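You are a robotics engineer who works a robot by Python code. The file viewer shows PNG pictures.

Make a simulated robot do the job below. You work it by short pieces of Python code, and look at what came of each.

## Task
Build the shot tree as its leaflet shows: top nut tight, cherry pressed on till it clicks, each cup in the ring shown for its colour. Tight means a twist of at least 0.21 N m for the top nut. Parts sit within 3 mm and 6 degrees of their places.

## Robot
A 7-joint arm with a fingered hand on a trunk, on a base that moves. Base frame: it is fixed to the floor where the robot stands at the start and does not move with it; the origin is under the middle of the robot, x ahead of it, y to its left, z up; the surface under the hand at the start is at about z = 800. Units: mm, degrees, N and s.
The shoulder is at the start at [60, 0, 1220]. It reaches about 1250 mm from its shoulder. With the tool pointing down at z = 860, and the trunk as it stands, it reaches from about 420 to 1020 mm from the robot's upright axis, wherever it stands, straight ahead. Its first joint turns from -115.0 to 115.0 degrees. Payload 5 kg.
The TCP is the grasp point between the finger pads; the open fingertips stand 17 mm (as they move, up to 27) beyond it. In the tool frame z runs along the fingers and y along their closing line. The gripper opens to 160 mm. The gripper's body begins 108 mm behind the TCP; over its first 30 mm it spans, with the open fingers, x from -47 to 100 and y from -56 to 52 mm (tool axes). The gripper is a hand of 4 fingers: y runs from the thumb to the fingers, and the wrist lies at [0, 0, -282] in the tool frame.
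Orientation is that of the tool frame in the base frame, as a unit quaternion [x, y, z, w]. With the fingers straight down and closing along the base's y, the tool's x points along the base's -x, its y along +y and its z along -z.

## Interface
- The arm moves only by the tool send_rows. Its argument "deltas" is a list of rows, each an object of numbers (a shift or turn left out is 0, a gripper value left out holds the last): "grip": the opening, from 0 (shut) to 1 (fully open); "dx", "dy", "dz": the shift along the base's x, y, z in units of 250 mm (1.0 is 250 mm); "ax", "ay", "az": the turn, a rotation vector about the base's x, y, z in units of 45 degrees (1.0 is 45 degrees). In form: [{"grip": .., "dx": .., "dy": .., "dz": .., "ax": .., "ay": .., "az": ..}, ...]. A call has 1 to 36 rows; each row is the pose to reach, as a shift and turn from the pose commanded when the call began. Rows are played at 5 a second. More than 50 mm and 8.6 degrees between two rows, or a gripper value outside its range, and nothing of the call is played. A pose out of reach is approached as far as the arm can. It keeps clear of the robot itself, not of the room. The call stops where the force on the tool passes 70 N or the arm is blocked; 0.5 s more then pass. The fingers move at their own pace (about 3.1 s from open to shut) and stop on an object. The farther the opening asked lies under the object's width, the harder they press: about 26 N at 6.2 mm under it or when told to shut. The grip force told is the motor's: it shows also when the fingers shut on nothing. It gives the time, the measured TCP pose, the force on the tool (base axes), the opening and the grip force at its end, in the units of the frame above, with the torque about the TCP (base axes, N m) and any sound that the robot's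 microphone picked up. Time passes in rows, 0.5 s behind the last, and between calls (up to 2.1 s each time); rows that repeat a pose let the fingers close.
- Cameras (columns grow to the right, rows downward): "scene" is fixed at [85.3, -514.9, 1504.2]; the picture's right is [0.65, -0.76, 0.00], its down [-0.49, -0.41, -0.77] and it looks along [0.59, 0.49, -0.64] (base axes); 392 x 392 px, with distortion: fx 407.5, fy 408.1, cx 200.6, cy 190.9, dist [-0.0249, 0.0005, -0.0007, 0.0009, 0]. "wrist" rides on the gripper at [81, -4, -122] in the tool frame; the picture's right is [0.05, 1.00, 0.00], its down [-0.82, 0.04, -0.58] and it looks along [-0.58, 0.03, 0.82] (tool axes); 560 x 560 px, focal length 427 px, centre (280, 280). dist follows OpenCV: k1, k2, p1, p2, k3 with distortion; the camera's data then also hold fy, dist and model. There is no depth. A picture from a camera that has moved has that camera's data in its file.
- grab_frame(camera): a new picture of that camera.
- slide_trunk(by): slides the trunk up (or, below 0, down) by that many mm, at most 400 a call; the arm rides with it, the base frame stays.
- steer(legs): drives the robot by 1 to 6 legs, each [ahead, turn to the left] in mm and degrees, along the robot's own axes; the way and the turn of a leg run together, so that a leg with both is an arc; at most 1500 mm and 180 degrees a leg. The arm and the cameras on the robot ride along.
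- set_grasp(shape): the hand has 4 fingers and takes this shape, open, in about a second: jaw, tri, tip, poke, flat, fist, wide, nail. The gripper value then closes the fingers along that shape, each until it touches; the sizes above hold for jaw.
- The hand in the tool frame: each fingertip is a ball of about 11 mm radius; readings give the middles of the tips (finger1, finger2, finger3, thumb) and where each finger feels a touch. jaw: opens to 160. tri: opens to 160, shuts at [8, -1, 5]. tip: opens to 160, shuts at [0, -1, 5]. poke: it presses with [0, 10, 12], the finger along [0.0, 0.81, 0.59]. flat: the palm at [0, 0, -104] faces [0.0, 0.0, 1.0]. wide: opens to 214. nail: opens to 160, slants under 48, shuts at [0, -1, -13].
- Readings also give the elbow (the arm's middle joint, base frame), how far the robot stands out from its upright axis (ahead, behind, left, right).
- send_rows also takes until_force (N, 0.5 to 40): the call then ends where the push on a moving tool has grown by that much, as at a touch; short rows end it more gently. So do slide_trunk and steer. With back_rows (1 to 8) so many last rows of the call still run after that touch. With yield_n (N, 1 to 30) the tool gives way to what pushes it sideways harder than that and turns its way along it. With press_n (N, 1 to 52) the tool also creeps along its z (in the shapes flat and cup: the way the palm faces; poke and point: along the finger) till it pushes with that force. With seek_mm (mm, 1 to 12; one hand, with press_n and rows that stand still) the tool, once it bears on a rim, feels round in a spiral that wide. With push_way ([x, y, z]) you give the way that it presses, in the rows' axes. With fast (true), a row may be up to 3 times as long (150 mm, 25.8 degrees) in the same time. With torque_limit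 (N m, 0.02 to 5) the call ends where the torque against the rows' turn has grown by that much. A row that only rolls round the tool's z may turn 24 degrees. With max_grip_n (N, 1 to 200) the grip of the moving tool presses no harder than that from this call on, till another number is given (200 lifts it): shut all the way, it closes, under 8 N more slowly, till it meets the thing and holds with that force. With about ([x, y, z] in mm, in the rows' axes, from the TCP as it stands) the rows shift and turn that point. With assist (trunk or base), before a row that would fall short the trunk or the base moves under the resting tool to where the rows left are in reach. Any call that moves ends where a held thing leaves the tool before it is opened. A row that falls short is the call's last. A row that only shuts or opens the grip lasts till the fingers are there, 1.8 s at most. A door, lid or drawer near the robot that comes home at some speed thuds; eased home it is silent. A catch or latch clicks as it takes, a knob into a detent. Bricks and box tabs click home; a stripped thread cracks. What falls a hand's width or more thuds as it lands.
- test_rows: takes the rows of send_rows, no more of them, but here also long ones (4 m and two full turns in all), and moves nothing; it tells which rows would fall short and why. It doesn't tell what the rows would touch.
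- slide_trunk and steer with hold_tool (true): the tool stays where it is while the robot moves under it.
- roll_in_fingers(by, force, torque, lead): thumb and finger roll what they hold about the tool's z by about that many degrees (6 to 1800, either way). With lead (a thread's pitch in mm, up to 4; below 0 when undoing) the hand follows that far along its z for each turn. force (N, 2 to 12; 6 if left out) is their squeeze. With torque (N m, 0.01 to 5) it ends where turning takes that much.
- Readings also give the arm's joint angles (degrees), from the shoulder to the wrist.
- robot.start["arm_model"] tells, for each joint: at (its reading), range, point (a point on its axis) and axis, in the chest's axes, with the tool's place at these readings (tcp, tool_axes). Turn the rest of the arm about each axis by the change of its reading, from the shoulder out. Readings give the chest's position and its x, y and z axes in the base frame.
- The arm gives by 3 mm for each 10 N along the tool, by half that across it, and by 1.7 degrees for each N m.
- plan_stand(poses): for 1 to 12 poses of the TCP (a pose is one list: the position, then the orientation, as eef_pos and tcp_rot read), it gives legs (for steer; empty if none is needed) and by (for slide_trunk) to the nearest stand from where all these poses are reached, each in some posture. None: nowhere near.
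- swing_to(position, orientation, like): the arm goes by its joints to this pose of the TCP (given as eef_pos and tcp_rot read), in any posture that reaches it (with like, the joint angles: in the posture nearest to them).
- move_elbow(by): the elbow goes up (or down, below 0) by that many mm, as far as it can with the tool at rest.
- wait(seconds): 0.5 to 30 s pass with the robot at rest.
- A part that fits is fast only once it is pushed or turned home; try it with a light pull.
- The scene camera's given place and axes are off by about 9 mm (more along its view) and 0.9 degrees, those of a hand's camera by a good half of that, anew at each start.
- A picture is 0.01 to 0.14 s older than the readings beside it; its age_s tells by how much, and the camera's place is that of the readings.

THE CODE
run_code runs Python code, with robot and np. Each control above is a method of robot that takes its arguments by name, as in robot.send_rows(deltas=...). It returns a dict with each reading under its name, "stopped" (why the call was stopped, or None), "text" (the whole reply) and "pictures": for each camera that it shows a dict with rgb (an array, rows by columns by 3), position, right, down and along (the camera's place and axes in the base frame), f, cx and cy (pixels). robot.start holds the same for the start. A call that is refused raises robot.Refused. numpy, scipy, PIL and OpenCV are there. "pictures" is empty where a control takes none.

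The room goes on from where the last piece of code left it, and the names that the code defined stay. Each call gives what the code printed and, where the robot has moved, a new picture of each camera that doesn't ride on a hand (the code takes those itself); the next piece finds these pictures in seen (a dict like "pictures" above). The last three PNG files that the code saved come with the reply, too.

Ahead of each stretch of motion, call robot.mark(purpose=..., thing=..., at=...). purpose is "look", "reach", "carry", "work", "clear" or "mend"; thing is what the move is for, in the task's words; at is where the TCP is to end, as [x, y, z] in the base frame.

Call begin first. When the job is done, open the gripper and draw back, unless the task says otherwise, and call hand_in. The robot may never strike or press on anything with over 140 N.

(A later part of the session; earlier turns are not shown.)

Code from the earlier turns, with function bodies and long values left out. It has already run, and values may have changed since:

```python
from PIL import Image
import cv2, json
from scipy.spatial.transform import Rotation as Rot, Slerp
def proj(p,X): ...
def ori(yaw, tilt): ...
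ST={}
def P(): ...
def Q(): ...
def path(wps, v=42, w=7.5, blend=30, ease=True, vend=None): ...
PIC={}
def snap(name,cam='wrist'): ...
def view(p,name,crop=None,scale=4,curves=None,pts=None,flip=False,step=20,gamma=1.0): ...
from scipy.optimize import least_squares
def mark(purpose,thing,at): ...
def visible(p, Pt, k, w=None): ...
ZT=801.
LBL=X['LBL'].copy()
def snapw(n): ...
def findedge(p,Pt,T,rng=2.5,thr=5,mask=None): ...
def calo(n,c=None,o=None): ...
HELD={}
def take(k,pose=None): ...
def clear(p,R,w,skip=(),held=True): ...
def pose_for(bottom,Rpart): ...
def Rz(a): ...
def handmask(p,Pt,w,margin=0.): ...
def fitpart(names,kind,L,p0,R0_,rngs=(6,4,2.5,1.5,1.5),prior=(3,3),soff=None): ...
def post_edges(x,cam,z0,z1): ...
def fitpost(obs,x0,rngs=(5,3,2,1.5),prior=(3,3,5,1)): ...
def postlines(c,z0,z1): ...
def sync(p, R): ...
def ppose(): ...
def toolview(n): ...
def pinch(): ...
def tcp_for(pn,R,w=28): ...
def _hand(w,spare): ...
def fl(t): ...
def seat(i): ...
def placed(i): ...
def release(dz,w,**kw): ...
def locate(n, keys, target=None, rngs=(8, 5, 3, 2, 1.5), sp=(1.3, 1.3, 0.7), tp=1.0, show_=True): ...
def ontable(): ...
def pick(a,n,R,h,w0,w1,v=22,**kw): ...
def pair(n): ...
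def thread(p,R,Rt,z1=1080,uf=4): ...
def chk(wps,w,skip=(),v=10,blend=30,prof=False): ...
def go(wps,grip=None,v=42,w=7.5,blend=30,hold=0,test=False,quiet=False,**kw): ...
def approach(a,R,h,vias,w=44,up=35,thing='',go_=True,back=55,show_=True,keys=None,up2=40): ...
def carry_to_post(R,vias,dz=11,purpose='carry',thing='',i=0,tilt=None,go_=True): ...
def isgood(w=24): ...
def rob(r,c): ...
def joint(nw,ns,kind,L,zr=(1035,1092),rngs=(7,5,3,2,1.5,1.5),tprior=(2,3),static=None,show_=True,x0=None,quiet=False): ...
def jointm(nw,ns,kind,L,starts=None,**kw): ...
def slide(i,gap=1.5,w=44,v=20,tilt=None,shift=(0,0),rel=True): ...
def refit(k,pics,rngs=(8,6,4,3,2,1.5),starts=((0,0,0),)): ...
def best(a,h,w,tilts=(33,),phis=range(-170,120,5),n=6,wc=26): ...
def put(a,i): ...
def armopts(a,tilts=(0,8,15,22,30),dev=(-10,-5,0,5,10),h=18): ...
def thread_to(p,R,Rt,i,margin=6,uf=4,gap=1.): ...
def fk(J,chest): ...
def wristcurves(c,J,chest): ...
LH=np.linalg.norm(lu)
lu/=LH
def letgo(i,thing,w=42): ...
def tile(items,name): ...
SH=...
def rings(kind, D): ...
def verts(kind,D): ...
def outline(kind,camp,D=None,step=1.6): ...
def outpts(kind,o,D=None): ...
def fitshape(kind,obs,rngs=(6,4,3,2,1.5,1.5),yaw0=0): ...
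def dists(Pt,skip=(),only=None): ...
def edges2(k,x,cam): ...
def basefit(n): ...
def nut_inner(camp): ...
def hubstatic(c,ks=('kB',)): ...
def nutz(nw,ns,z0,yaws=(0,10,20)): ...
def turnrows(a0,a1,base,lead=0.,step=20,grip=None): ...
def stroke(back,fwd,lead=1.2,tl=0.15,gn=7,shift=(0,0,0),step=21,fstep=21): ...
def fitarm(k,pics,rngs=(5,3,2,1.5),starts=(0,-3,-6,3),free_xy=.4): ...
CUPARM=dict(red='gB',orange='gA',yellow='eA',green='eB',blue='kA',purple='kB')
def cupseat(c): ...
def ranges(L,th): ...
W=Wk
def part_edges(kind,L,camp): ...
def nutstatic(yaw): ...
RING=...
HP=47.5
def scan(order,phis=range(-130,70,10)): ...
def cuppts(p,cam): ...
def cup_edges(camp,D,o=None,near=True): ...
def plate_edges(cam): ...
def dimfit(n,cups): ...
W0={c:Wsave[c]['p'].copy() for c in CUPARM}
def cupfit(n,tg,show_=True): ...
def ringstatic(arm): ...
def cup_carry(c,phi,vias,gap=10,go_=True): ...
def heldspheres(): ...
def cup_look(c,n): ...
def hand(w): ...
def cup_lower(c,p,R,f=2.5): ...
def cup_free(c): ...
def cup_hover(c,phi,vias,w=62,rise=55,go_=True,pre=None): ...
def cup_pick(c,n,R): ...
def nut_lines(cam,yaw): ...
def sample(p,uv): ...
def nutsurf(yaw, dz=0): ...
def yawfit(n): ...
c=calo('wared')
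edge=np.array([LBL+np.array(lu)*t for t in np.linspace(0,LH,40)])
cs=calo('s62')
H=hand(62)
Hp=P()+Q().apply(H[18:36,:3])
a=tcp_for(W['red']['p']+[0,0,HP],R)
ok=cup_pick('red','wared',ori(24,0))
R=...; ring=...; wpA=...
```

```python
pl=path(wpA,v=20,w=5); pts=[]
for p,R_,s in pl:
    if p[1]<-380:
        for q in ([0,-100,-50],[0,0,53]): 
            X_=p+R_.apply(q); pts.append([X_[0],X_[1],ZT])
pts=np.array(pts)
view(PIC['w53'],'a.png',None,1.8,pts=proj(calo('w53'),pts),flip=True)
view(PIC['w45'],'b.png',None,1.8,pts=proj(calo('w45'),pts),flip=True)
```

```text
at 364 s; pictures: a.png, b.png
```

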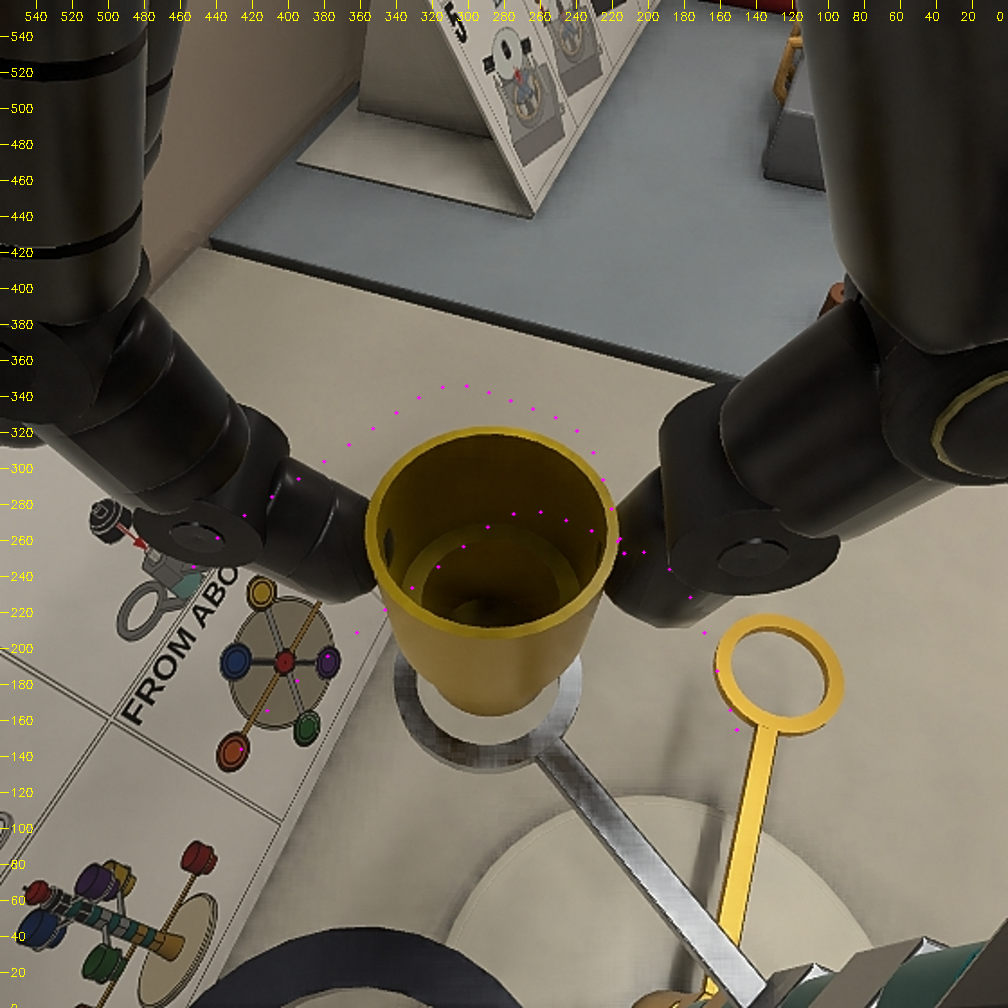

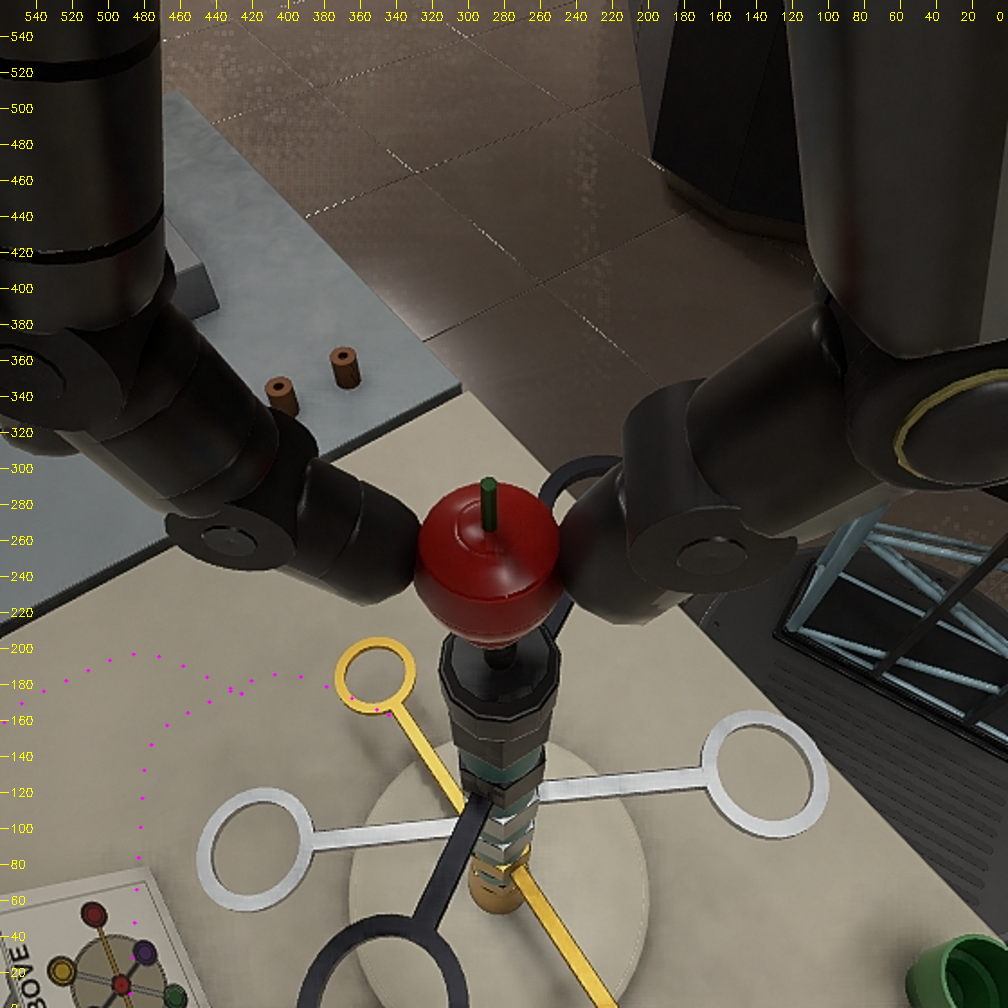

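```python
mark('carry','red cup',pose_for(ring-[0,0,25.7],Rz(25))[0])
go(wpA,v=38); print(ST['joint angles'],ST['elbow'],ST['fingertips'])
pc,Rc=cup_look('red','63')
```

```text
t 370.2 stop None p [463.5, -396.8, 926.4] yt [ 2.507e+01 -1.100e-01  2.000e-02] F [-0.1, 0.4, 0.1] T [-0.01, 0.04, 0.01] w 38.4 gf 6.2
    touch: [-, [0.9, 19.8, 4.9], -, [-0.6, -21.5, 4.2]]
[49.7, 51.8, 6.2, 115.0, -20.8, 14.3, -140.7] [337.3, -315.1, 1646.3] [[30.4, 102.5, 2.0], [-0.1, 27.8, 6.4], [-30.1, 99.1, 3.0], [-0.3, -32.2, 5.1]]
[211, 213, 211, 213, 213, 137, 210]
in hand [-1.01 -0.34  0.04 -0.    0.05  1.26] cam [-0.06 -0.93  1.08  0.09 -0.   -0.03] [(172, 0.14), (49, 0.23)] 24 score 211
part [ 462.99 -399.48  875.79] off post [ -47.01 -118.48] ypr [23.76  0.27  0.14] tcp-reading [-1.33 -2.84  2.13]
off ring [-1.51 -1.88 10.79]
at 370 s; pictures: scene, b.png, a.png
```

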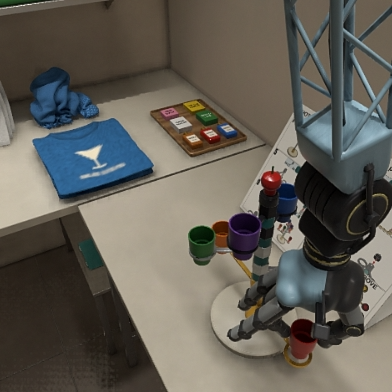

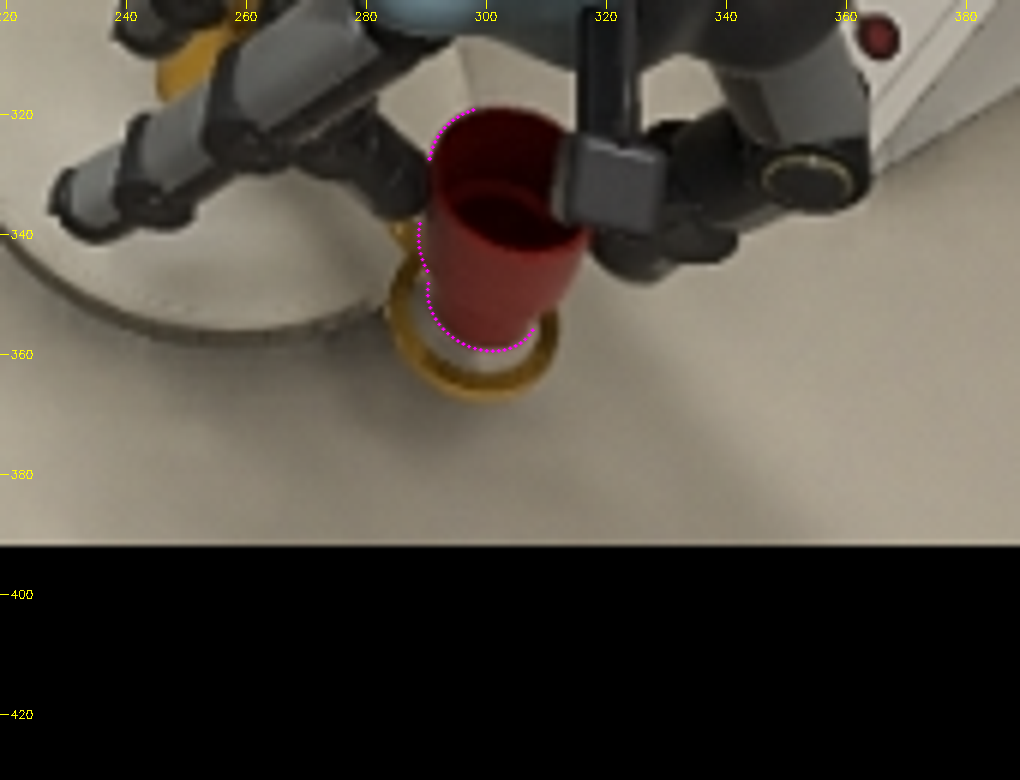

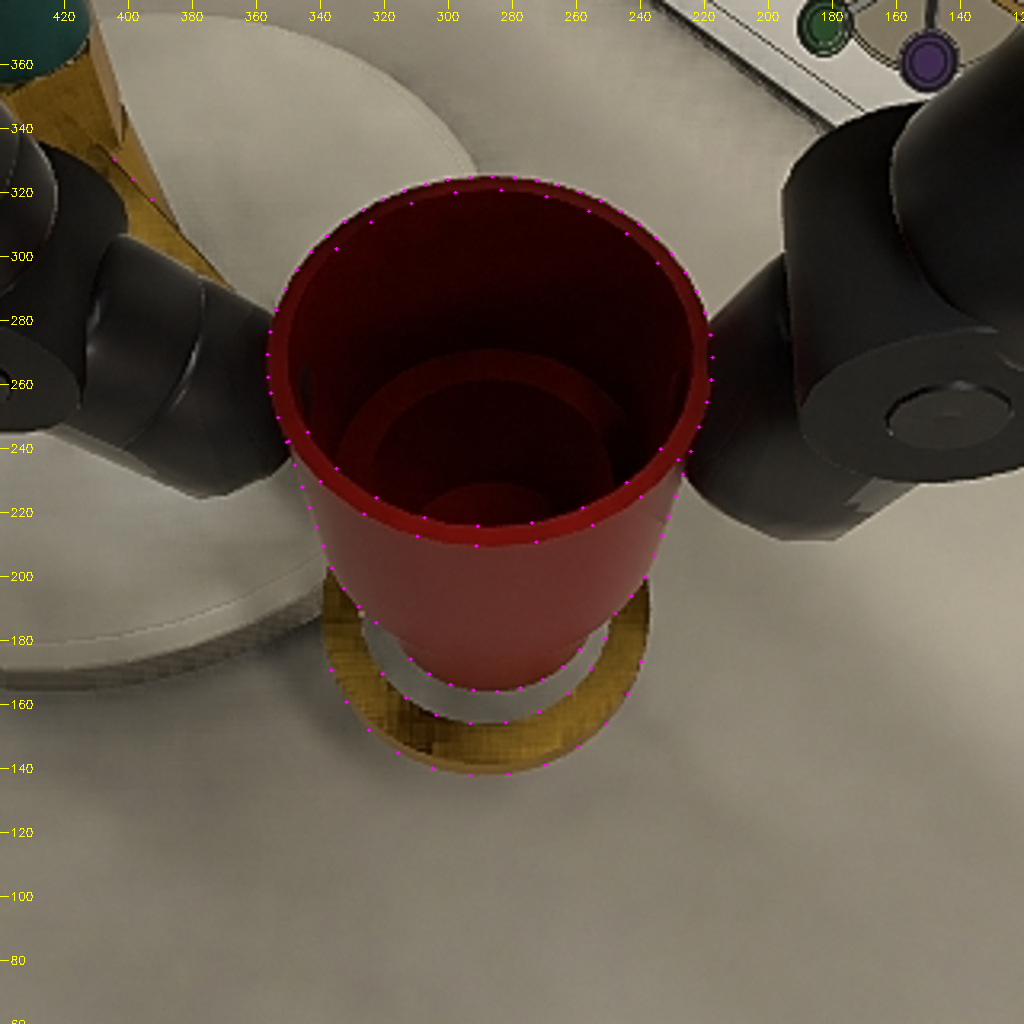

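```python
cup_lower('red',pc,Rc)
nw,ns=pair('64'); view(PIC[nw],'a.png',(120,60,460,420),2.9,flip=True,gamma=.8); view(PIC[ns],'b.png',(170,150,392,392),4)
HELD.clear(); W['red']=dict(kind='cup',p=np.array(RING['gB'])-[0,0,25.7],on_table=False)
p0=P()
out=[(p0+[0,0,50],Q()),(np.array([462,-500,975]),Q()),(np.array([470,-530,1130]),Q())]
chk(out,62); go(out,test=True)
for p,R_,s in path(out,v=20,w=5): print(np.round(p),clear(p,R_,62),clear(p,R_,62,('red','gB')),end='; ')
```

```text
clear (30.5, 'eA') (30.5, 'eA')
t 372.9 stop stopped in row 10: the force on the tool changed by as much as was asked; the commanded pose now lies on the row's line, as far along as the tool got p [464.8, -395.0, 892.0] yt [25.07  0.31 -0.19] F [0.6, 0.2, 0.6] T [-0.01, 0.02, 0.02] w 38.4 gf 5.8
    touch: [-, [1.0, 20.1, 4.6], -, [-0.9, -22.1, 4.0]]
    stopped in row 10: the force on the tool changed by as much as was asked; the commanded pose now lies on the row's line, as far along as the tool got
foot [  0.2  -0.1 -23.6]
clearances [('red', (6.3, [465.0, -395.0, 897.0])), ('kB', (71.8, [466.0, -515.0, 1051.0])), ('purple', (75.2, [464.0, -509.0, 1022.0]))] wrist dist 589 670
9 every row is in reach
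[ 465. -395.  902.] (6.3, 'red') (30.6, 'eA'); [ 465. -396.  921.] (15.6, 'red') (30.7, 'kB'); [ 465. -404.  939.] (27.2, 'red') (34.8, 'eB'); [ 464. -420.  950.] (33.8, 'red') (39.9, 'purple'); [ 464. -439.  956.] (39.8, 'red') (47.3, 'purple'); [ 463. -457.  962.] (45.7, 'red') (58.4, 'purple'); [ 463. -476.  968.] (54.4, 'red') (70.0, 'purple'); [ 463. -492.  978.] (70.1, 'red') (77.6, 'purple'); [ 463. -503.  995.] (79.9, 'purple') (79.9, 'purple'); [ 464. -507. 1014.] (76.5, 'purple') (76.5, 'purple'); [ 465. -511. 1033.] (74.3, 'kB') (74.3, 'kB'); [ 466. -515. 1052.] (71.8, 'kB') (71.8, 'kB'); [ 467. -519. 1071.] (73.6, 'kB') (73.6, 'kB'); [ 468. -522. 1091.] (78.4, 'purple') (78.4, 'purple'); [ 469. -526. 1110.] (82.3, 'purple') (82.3, 'purple'); [ 470. -529. 1123.] (86.6, 'purple') (86.6, 'purple'); [ 470. -530. 1130.] (89.4, 'purple') (89.4, 'purple');
at 373 s; pictures: scene, a.png, b.png
```

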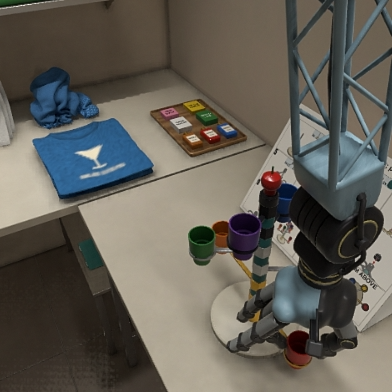

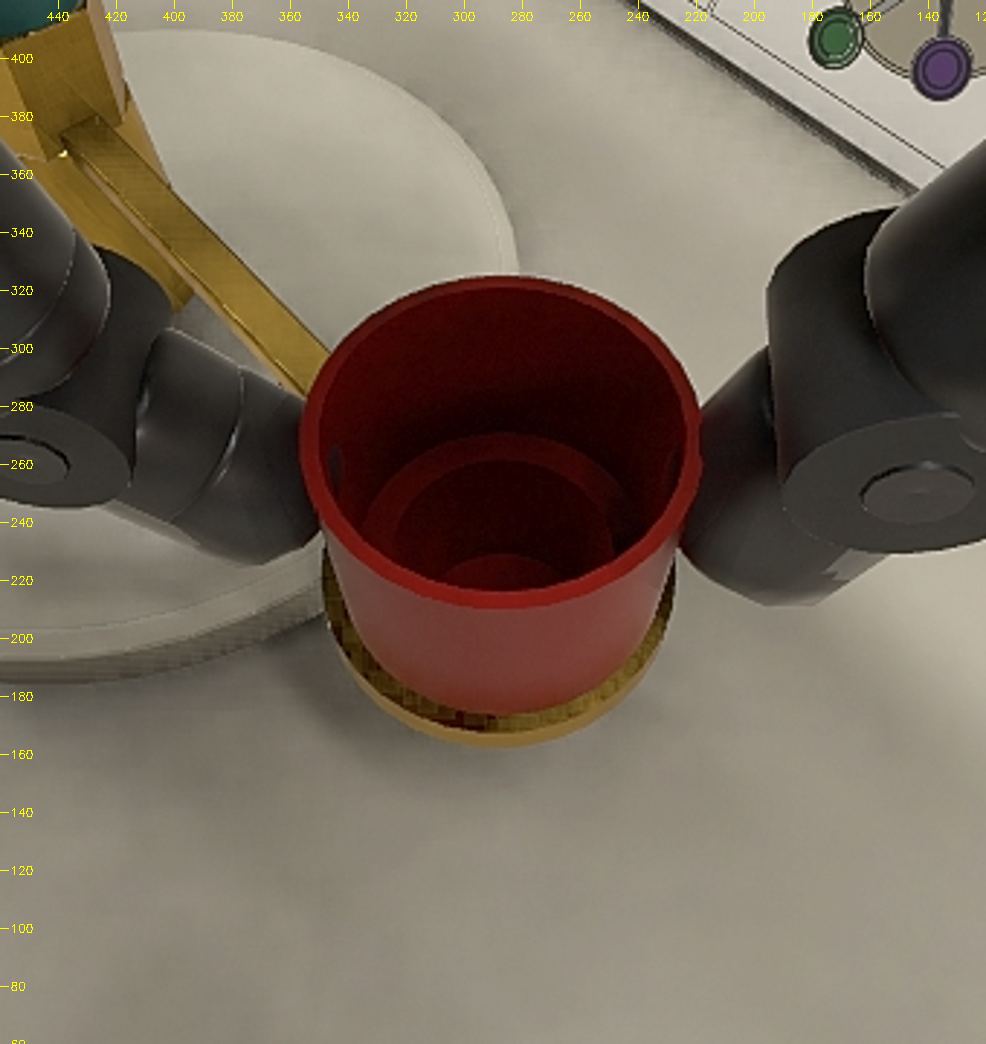

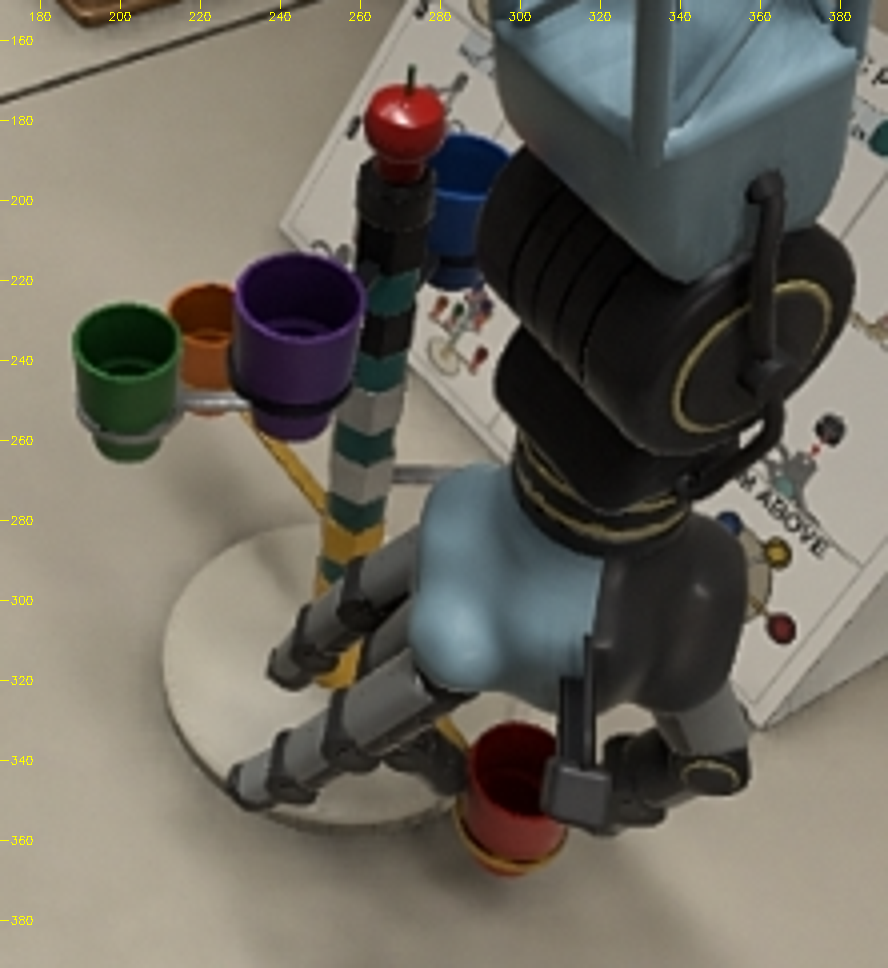

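```python
out=[(p0+[0,0,52],Q()),(np.array([462,-505,978]),Q()),(np.array([475,-540,1180]),Q())]
wf=lambda s: 62 if s<2.0 else 62+(s-2.0)*98
chk(out,wf); okk=go(out,test=True)
if okk and cup_free('red'):
    mark('clear','red cup',out[-1][0]); go(out,grip=lambda s:min(1,wf(s)/160),v=32)
    nw,ns=pair('65'); view(PIC[ns],'a.png',(160,150,392,392),4.5); view(PIC[nw],'b.png',None,1.8,flip=True)
```

```text
clearances [('red', (6.3, [465.0, -395.0, 897.0])), ('kB', (74.6, [467.0, -518.0, 1054.0])), ('purple', (78.3, [465.0, -513.0, 1025.0]))] wrist dist 588 686
10 every row is in reach
t 374.6 stop None p [464.9, -395.0, 891.7] yt [25.07  0.31 -0.19] F [-0.1, -0.9, -0.3] T [0.01, -0.02, -0.01] w 61.8 gf 0.1
    mean force: [-0.16, -0.27, 0.53]
   tips [[30.0, 121.2, -11.0], [-0.3, 41.1, 6.5], [-29.7, 122.2, -11.9], [-0.5, -43.6, 4.0]] J [49.0, 55.9, 5.3, 113.6, -21.7, 11.0, -139.8]
t 377.7 stop None p [476.2, -541.5, 1179.0] yt [ 2.518e+01  1.100e-01 -2.000e-02] F [-0.4, -0.9, 0.3] T [-0.02, 0.03, 0.0] w 104.9 gf 0.0
at 378 s; pictures: scene, a.png, b.png
```

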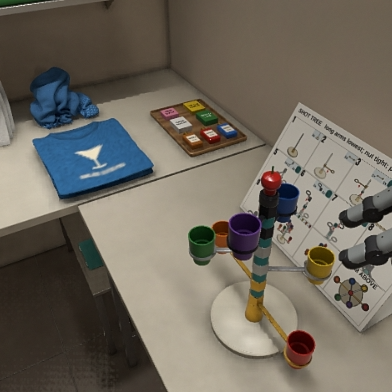

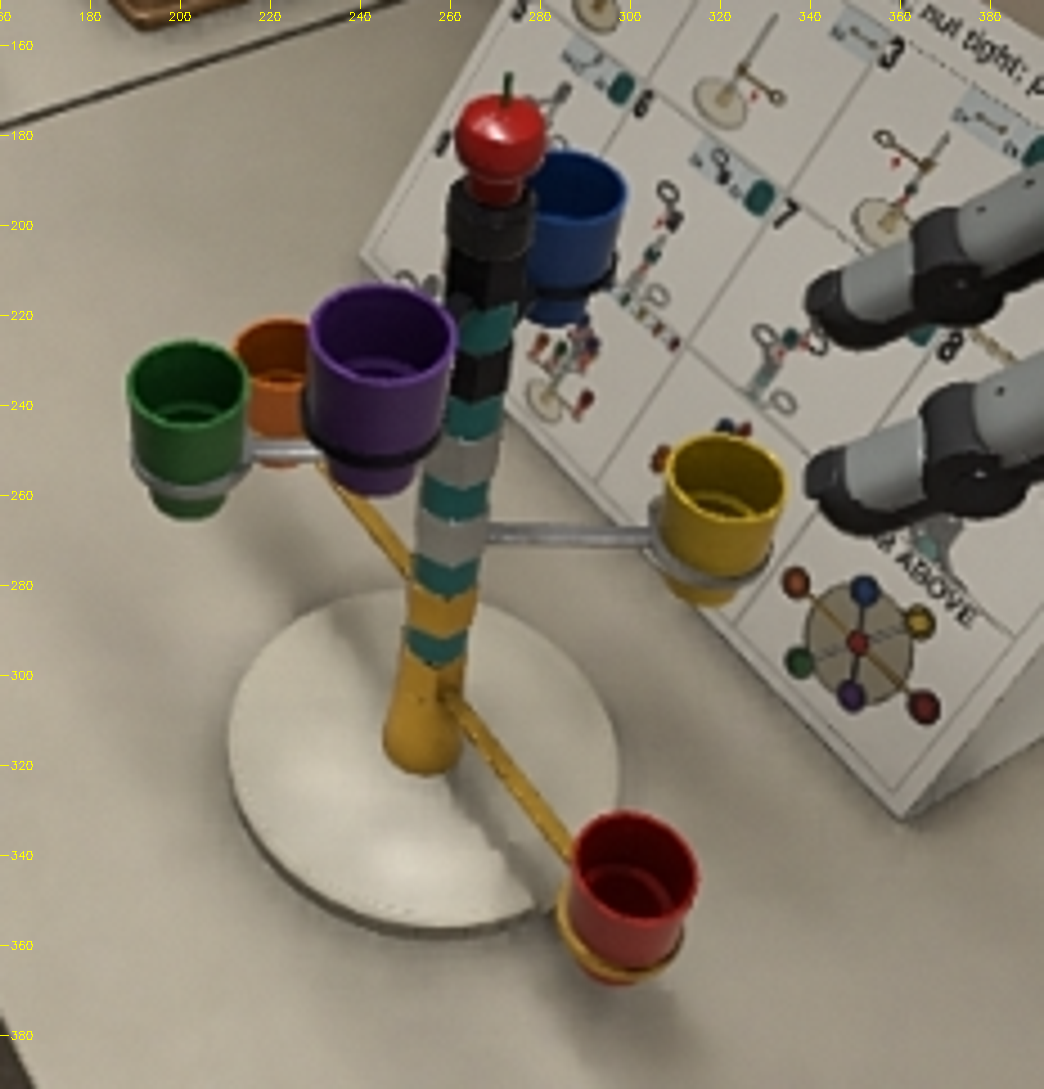

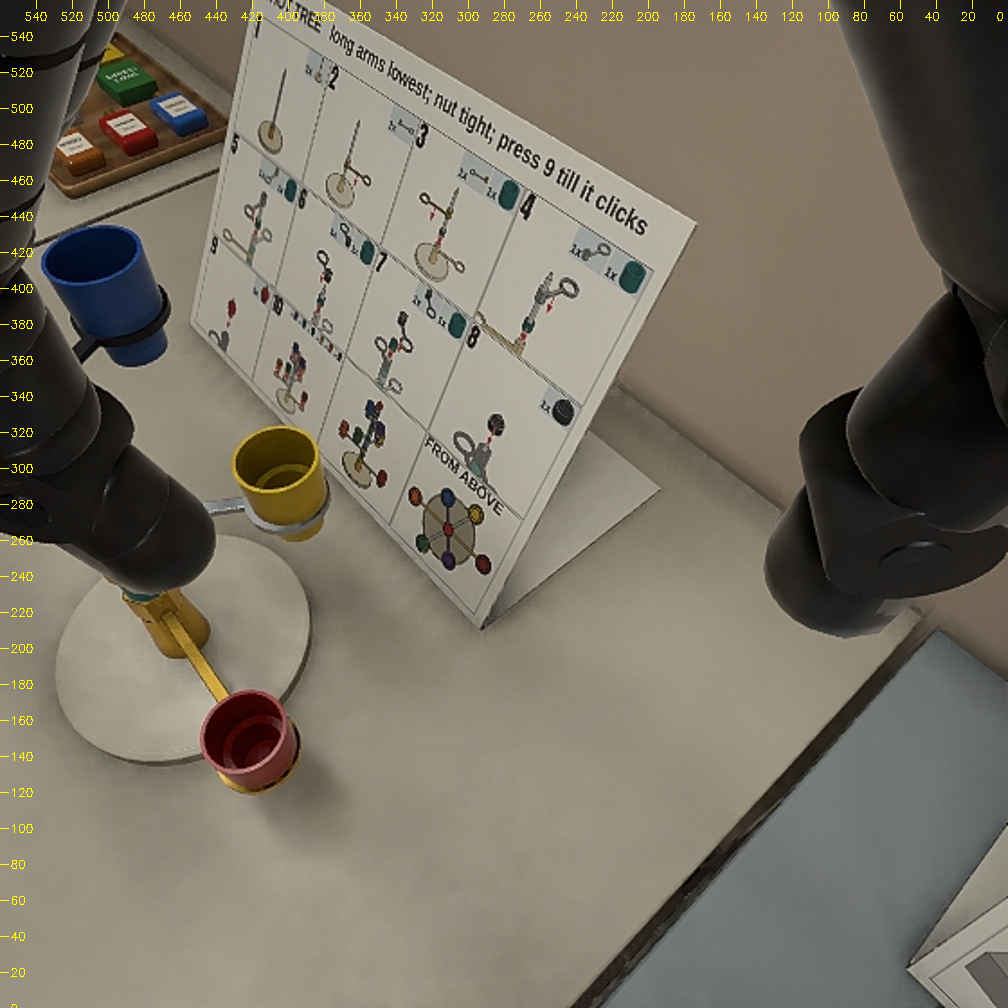

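```python
snap('s66','scene'); cs=calo('s66'); cs['w']=160; allp=[]
for c in CUPARM:
    p0_=np.array(RING[CUPARM[c]])-[0,0,25.7]; E,T=outpts('cup',outline('cup',cs['position']-p0_)); v=visible(cs,p0_+E,c); E=E[v];T=T[v]; x=np.zeros(5)
    def pose(x): return p0_+[0,0,25.7]+x[:3]+Rot.from_rotvec(np.radians([x[3],x[4],0])).apply(E-[0,0,25.7])
    for rng in (2,1.5,1.2):
        q,nn,ok=findedge(cs,pose(x),T,rng,6)
        s=least_squares(lambda x:np.r_[rob(((proj(cs,pose(x))-q)*nn).sum(1)[ok]/.4,1.),x[:2]/2,x[2]/.5,x[3:]/2],x); x=s.x
    print(c,'offset',np.round(x[:3],1),'tilt',np.round(x[3:],1),ok.sum()); allp.append(proj(cs,pose(x)))
E,T=outpts('cherry',outline('cherry',cs['position']-W['cherry']['p'])); allp.append(proj(cs,W['cherry']['p']+E))
view(PIC['s66'],'a.png',(175,155,345,380),4.8,pts=np.vstack(allp)[::2])
s0=robot.start['pictures']['scene']['rgb']
Image.fromarray(np.hstack([s0,PIC['s66']['rgb']])).resize((1568,784),Image.BICUBIC).save('b.png')
```

```text
red offset [ 0.1 -0.5 -0.3] tilt [ 0.2 -2.1] 98
orange offset [-0.4 -0.2 -0.1] tilt [ 2.7 -1.9] 41
yellow offset [ 0.3 -0.8 -0.3] tilt [ 1.2 -4.7] 105
green offset [-1.1  0.1 -0.3] tilt [ 2.4 -2.5] 110
blue offset [-0.9 -0.9 -0.2] tilt [ 0.7 -2.8] 66
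purple offset [-1.3 -2.7  0. ] tilt [ 2.4 -3.9] 114
at 378 s; pictures: a.png, b.png
```

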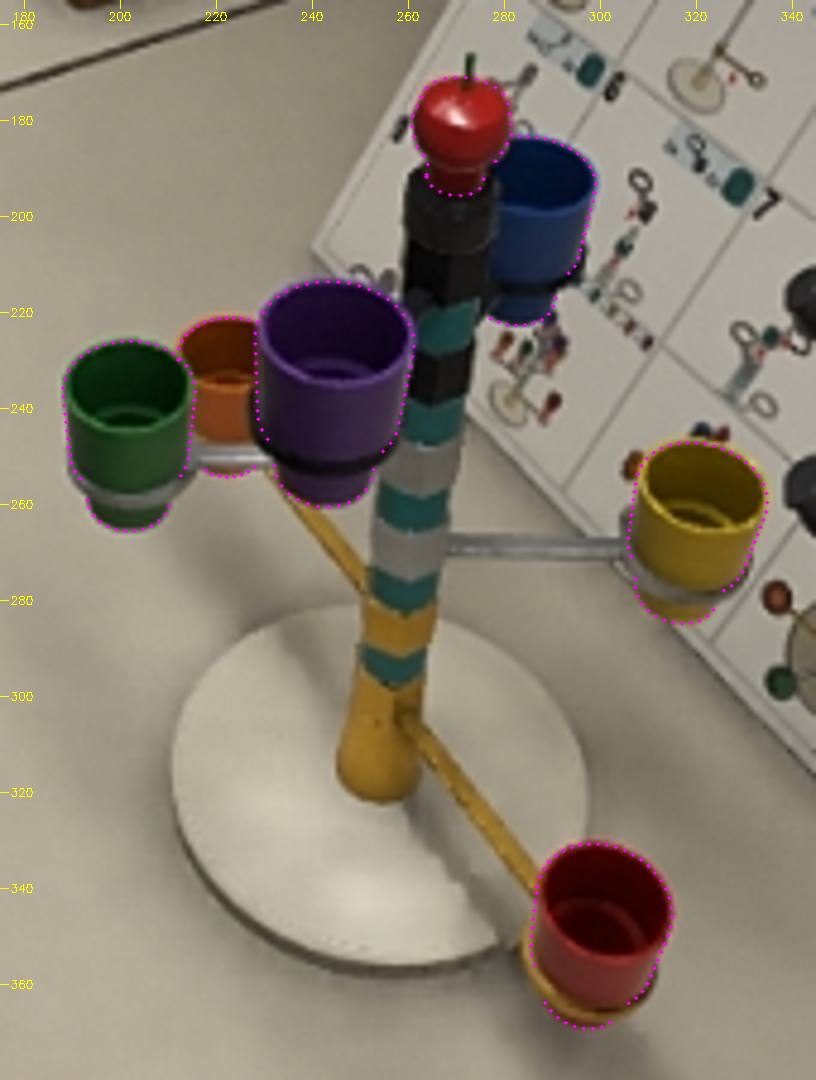

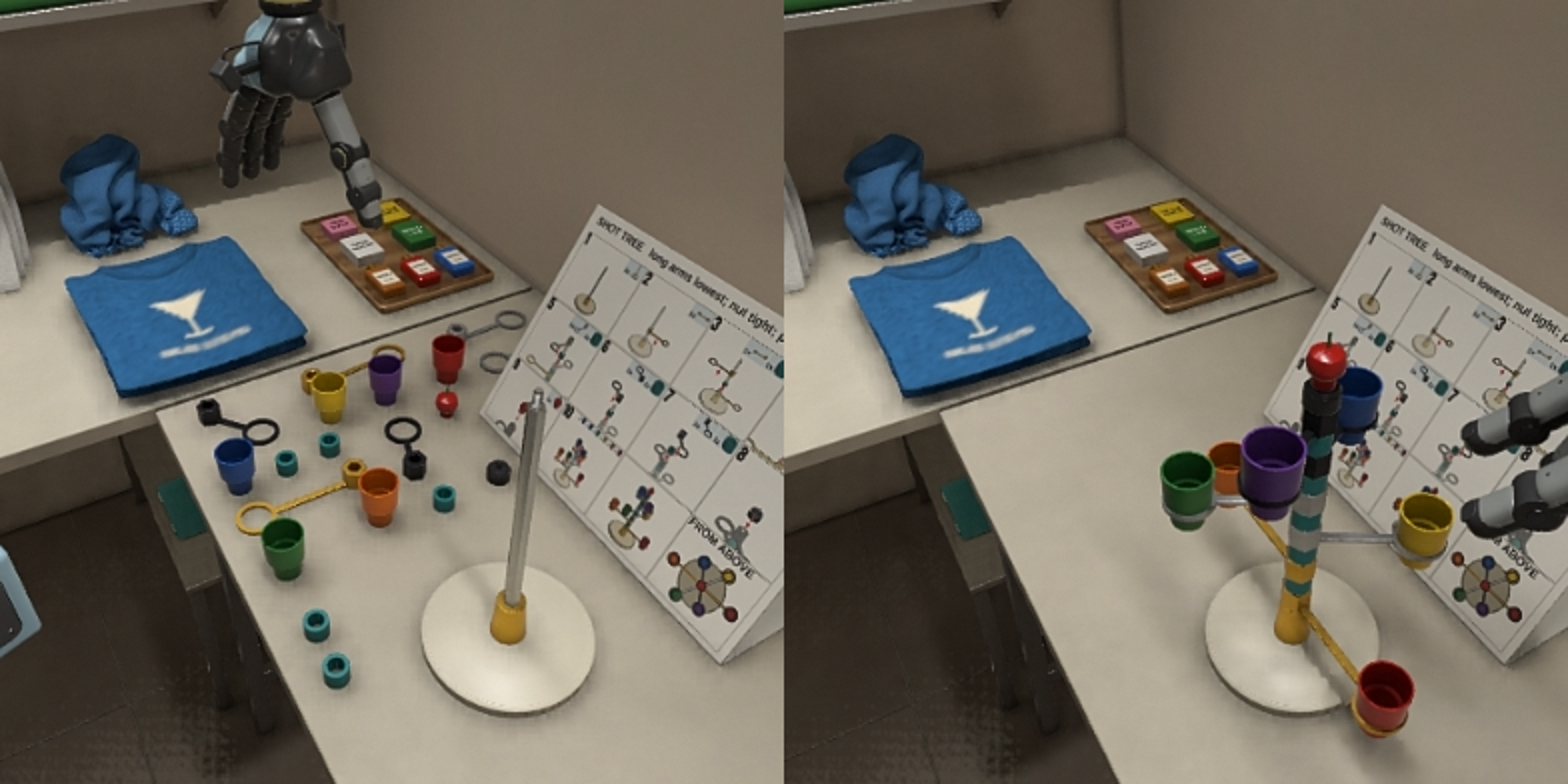

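```python
snapw('w66'); PIC['w66']['w']=160
cups=['red','yellow','blue']; D=SH['cup']; c0=calo('w66'); G=[]
for c in cups:
    p0_=np.array(RING[CUPARM[c]])-[0,0,25.7]; cp=c0['position']-p0_; E,T=cup_edges(cp,D); v=visible(c0,p0_+E,c); G.append((p0_,E[v],T[v]))
Pp,Tp=plate_edges(c0['position']); v=visible(c0,Pp,'base'); Pp,Tp=Pp[v],Tp[v]
res=[]
for st in [(0,0),(0,-2),(-1.5,-1.5),(1.5,-1.5),(0,2)]:
    x=np.zeros(6+5*3); x[:2]=st
    def pose(x,i): y=x[6+5*i:11+5*i]; return G[i][0]+[0,0,25.7]+y[:3]+Rot.from_rotvec(np.radians([y[3],y[4],0])).apply(G[i][1]-[0,0,25.7])
    for rng in (2.5,1.5,1.2,1.0):
        cw=calo('w66',o=x[:6]); M=[findedge(cw,pose(x,i),G[i][2],rng,3) for i in range(3)]; S=findedge(cw,Pp,Tp,rng,3)
        def f(x):
            cw=calo('w66',o=x[:6])
            return np.r_[rob(np.concatenate([((proj(cw,pose(x,i))-q)*nn).sum(1)[ok] for i,(q,nn,ok) in enumerate(M)]+[((proj(cw,Pp)-S[0])*S[1]).sum(1)[S[2]]])/.5,1.),x[:3]/1.5,x[3:6]/.15,x[6:]/np.tile([1.5,1.5,.5,3,3],3)]
        s=least_squares(f,x); x=s.x
    res.append((np.exp(-s.fun[:-21]**2).sum(),x))
x=max(res,key=lambda r:r[0])[1]; print([round(r[0]) for r in res],np.round(x[:6],2)); print(np.round(x[6:].reshape(3,5),1))
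cw=calo('w66',o=x[:6]); view(PIC['w66'],'a.png',(360,100,560,450),3.2,pts=np.vstack([proj(cw,pose(x,i))[::2] for i in range(3)]),flip=True)
# purple and the others, upright model, scene picture
for c in CUPARM:
    p0_=np.array(RING[CUPARM[c]])-[0,0,25.7]; E,T=outpts('cup',outline('cup',cs['position']-p0_)); v=visible(cs,p0_+E,c); E=E[v];T=T[v]; y=np.zeros(2)
    for rng in (2,1.5,1.2):
        q,nn,ok=findedge(cs,p0_+E+np.r_[y,0],T,rng,6)
        y=least_squares(lambda y:rob(((proj(cs,p0_+E+np.r_[y,0])-q)*nn).sum(1)[ok]/.4,1.),y).x
    print(c,np.round(y,1))
# same fit with a free lean on the cups as they stood on the table at the start
c_=dict(cs); c_['rgb']=s0
for c in CUPARM:
    p0_=W0[c]; E,T=outpts('cup',outline('cup',cs['position']-p0_)); y=np.zeros(5)
    ps=lambda y:p0_+[0,0,25.7]+y[:3]+Rot.from_rotvec(np.radians([y[3],y[4],0])).apply(E-[0,0,25.7])
    for k_ in [k_ for k_ in c_ if k_ not in('rgb','position','right','down','along','f','fy','cx','cy','dist','model','tcp','rot','w')]: c_.pop(k_)
    for rng in (2,1.5,1.2):
        q,nn,ok=findedge(c_,ps(y),T,rng,6); y=least_squares(lambda y:np.r_[rob(((proj(c_,ps(y))-q)*nn).sum(1)[ok]/.4,1.),y[:2]/2,y[2]/.5,y[3:]/2],y).x
    print('start',c,np.round(y,1))
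```

```text
[438, 503, 501, 402, 418] [-1.46 -0.52  1.04 -0.22 -0.01  0.03]
[[ 0.2 -0.2 -0.3 -0.8 -0.1]
 [ 0.7  0.5 -0.3 -0.2 -0.1]
 [-0.9  0.6 -0.5 -0.1 -0.1]]
red [-0.4 -0.5]
orange [ 0.2 -1.1]
yellow [ 1.3 -0.5]
green [-0.8  0.2]
blue [-1.5 -0.9]
purple [-2.  -3.1]
start red [ 0.   0.1 -0.4  3.1 -3.6]
start orange [-0.9 -1.3 -0.4  1.8 -3.4]
start yellow [-0.9 -0.4 -0.3  2.8 -4.3]
start green [-0.7 -0.9 -0.4  1.8 -2.7]
start blue [-0.2 -0.5 -0.4  2.1 -1.7]
start purple [ 0.4  0.2 -0.3  2.9 -2.5]
at 378 s; pictures: a.png
```

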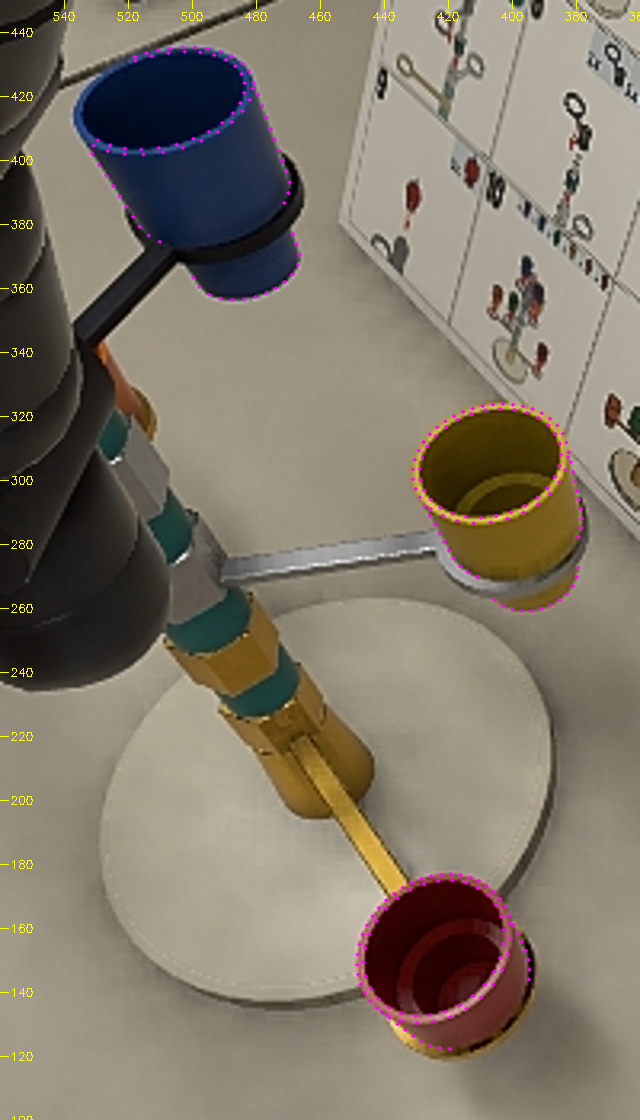

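```python
crop=(220,205,275,270)
ims=[np.array(Image.fromarray(PIC[n]['rgb']).crop(crop).resize((440,520),Image.BICUBIC)) for n in('s60','s61','s66')]
Image.fromarray((255*(np.hstack(ims)/255.)**.6).astype(np.uint8)).save('a.png')
p0_=np.array(RING['kB'])-[0,0,25.7]; E,T=outpts('cup',outline('cup',cs['position']-p0_)); uv=proj(cs,p0_+E); m=(uv[:,0]<246)|(uv[:,1]>255); E=E[m];T=T[m]
for n in('s60','s61','s62','s66'):
    c_=calo(n); y=np.array([-1,-1.5])
    for rng in (2,1.5,1.2):
        q,nn,ok=findedge(c_,p0_+E+np.r_[y,0],T,rng,6); y=least_squares(lambda y:rob(((proj(c_,p0_+E+np.r_[y,0])-q)*nn).sum(1)[ok]/.4,1.),y).x
    print(n,np.round(y,1))
print(ST['gripper_width'],clear(P(),Q(),160))
```

```text
Traceback (most recent call last):
  File "code142", line 6, in <module>
    c_=calo(n); y=np.array([-1,-1.5])
  File "code17", line 25, in calo
    q=cal(PIC[n],c); o=OFF.get(n,np.zeros(6)) if o is None else o
  File "code14", line 6, in cal
    x=c['s']; M=Rot.from_rotvec(np.radians(x[3:])).as_matrix()@camR(s0); q['position']=s0['position']+x[:3]
                                                               ~~~~^^^^
  File "code2", line 3, in camR
    def camR(p): return np.array([p['right'],p['down'],p['along']],float)
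                                  ~^^^^^^^^^
IndexError: only integers, slices (`:`), ellipsis (`...`), numpy.newaxis (`None`) and integer or boolean arrays are valid indices
at 378 s; pictures: a.png
```

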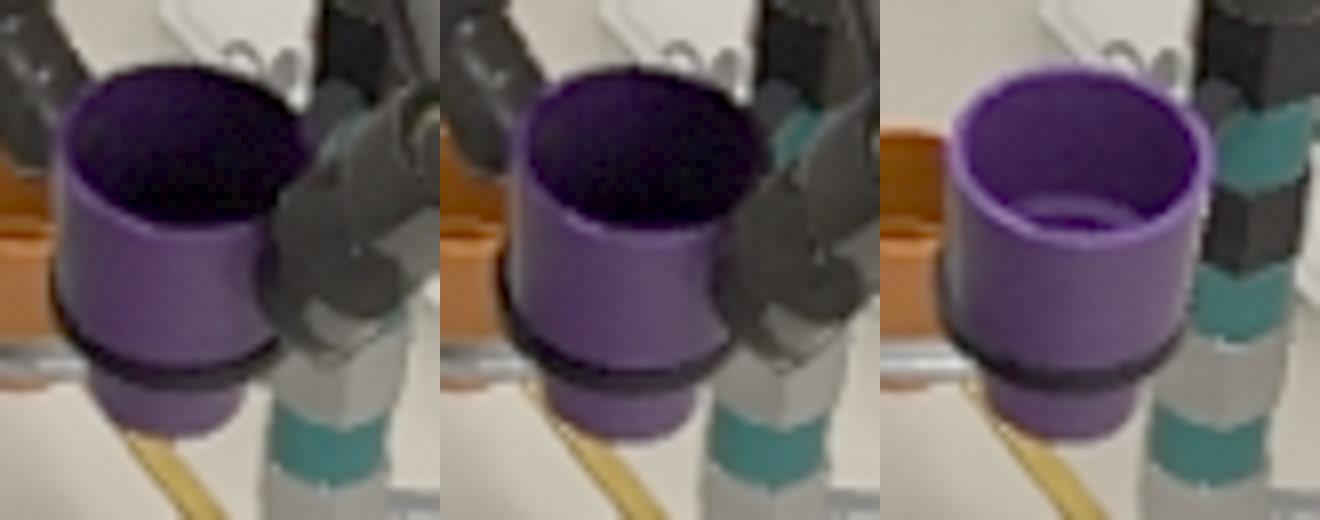

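```python
s0=robot.start['pictures']['scene']
for n in('s60','s61','s62','s66'):
    c_=calo(n); y=np.array([-1,-1.5])
    for rng in (2,1.5,1.2):
        q,nn,ok=findedge(c_,p0_+E+np.r_[y,0],T,rng,6); y=least_squares(lambda y:rob(((proj(c_,p0_+E+np.r_[y,0])-q)*nn).sum(1)[ok]/.4,1.),y).x
    print(n,np.round(y,1))
print(ST['gripper_width'],clear(P(),Q(),160))
```

```text
s60 [-1.3  0.2]
s61 [-0.3 -2.3]
s62 [-0.5 -2.3]
s66 [-1.9 -2.8]
104.9 (121.2, 'purple')
at 378 s; pictures: none, as the robot has not moved
```

```python
names=('s62','s63','s64','s65','s66')
ims=[np.array(Image.fromarray(PIC[n]['rgb']).crop(crop).resize((275,325),Image.BICUBIC)) for n in names]
Image.fromarray((255*(np.hstack(ims)/255.)**.6).astype(np.uint8)).save('a.png')
def nrm(n):
    g=PIC[n]['rgb'].astype(np.float32); ch=(g[...,2]-g[...,1])/(g.sum(2)+30); return ch[210:266,226:264]
for n in names[1:]:
    M_=np.eye(2,3,dtype=np.float32); cc,M_=cv2.findTransformECC(nrm('s62'),nrm(n),M_,cv2.MOTION_TRANSLATION); print(n,round(cc,3),'shift px',np.round(M_[:,2],2),'(1 px = 1.4 mm)')
```

```text
s63 0.993 shift px [0.06 0.17] (1 px = 1.4 mm)
s64 0.994 shift px [0.05 0.24] (1 px = 1.4 mm)
s65 0.999 shift px [0.   0.01] (1 px = 1.4 mm)
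s66 0.999 shift px [-0.02 -0.02] (1 px = 1.4 mm)
at 378 s; pictures: a.png
```

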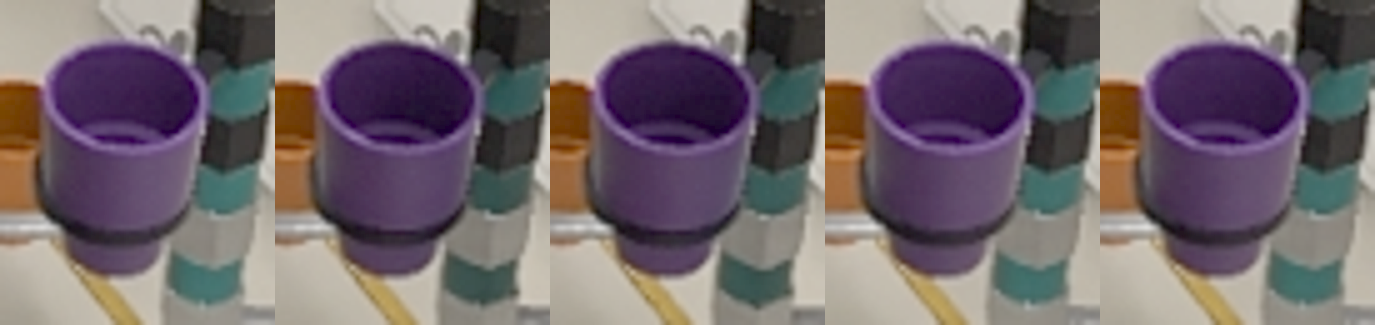

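Request:
hand_in()

```text
Handed in.
```

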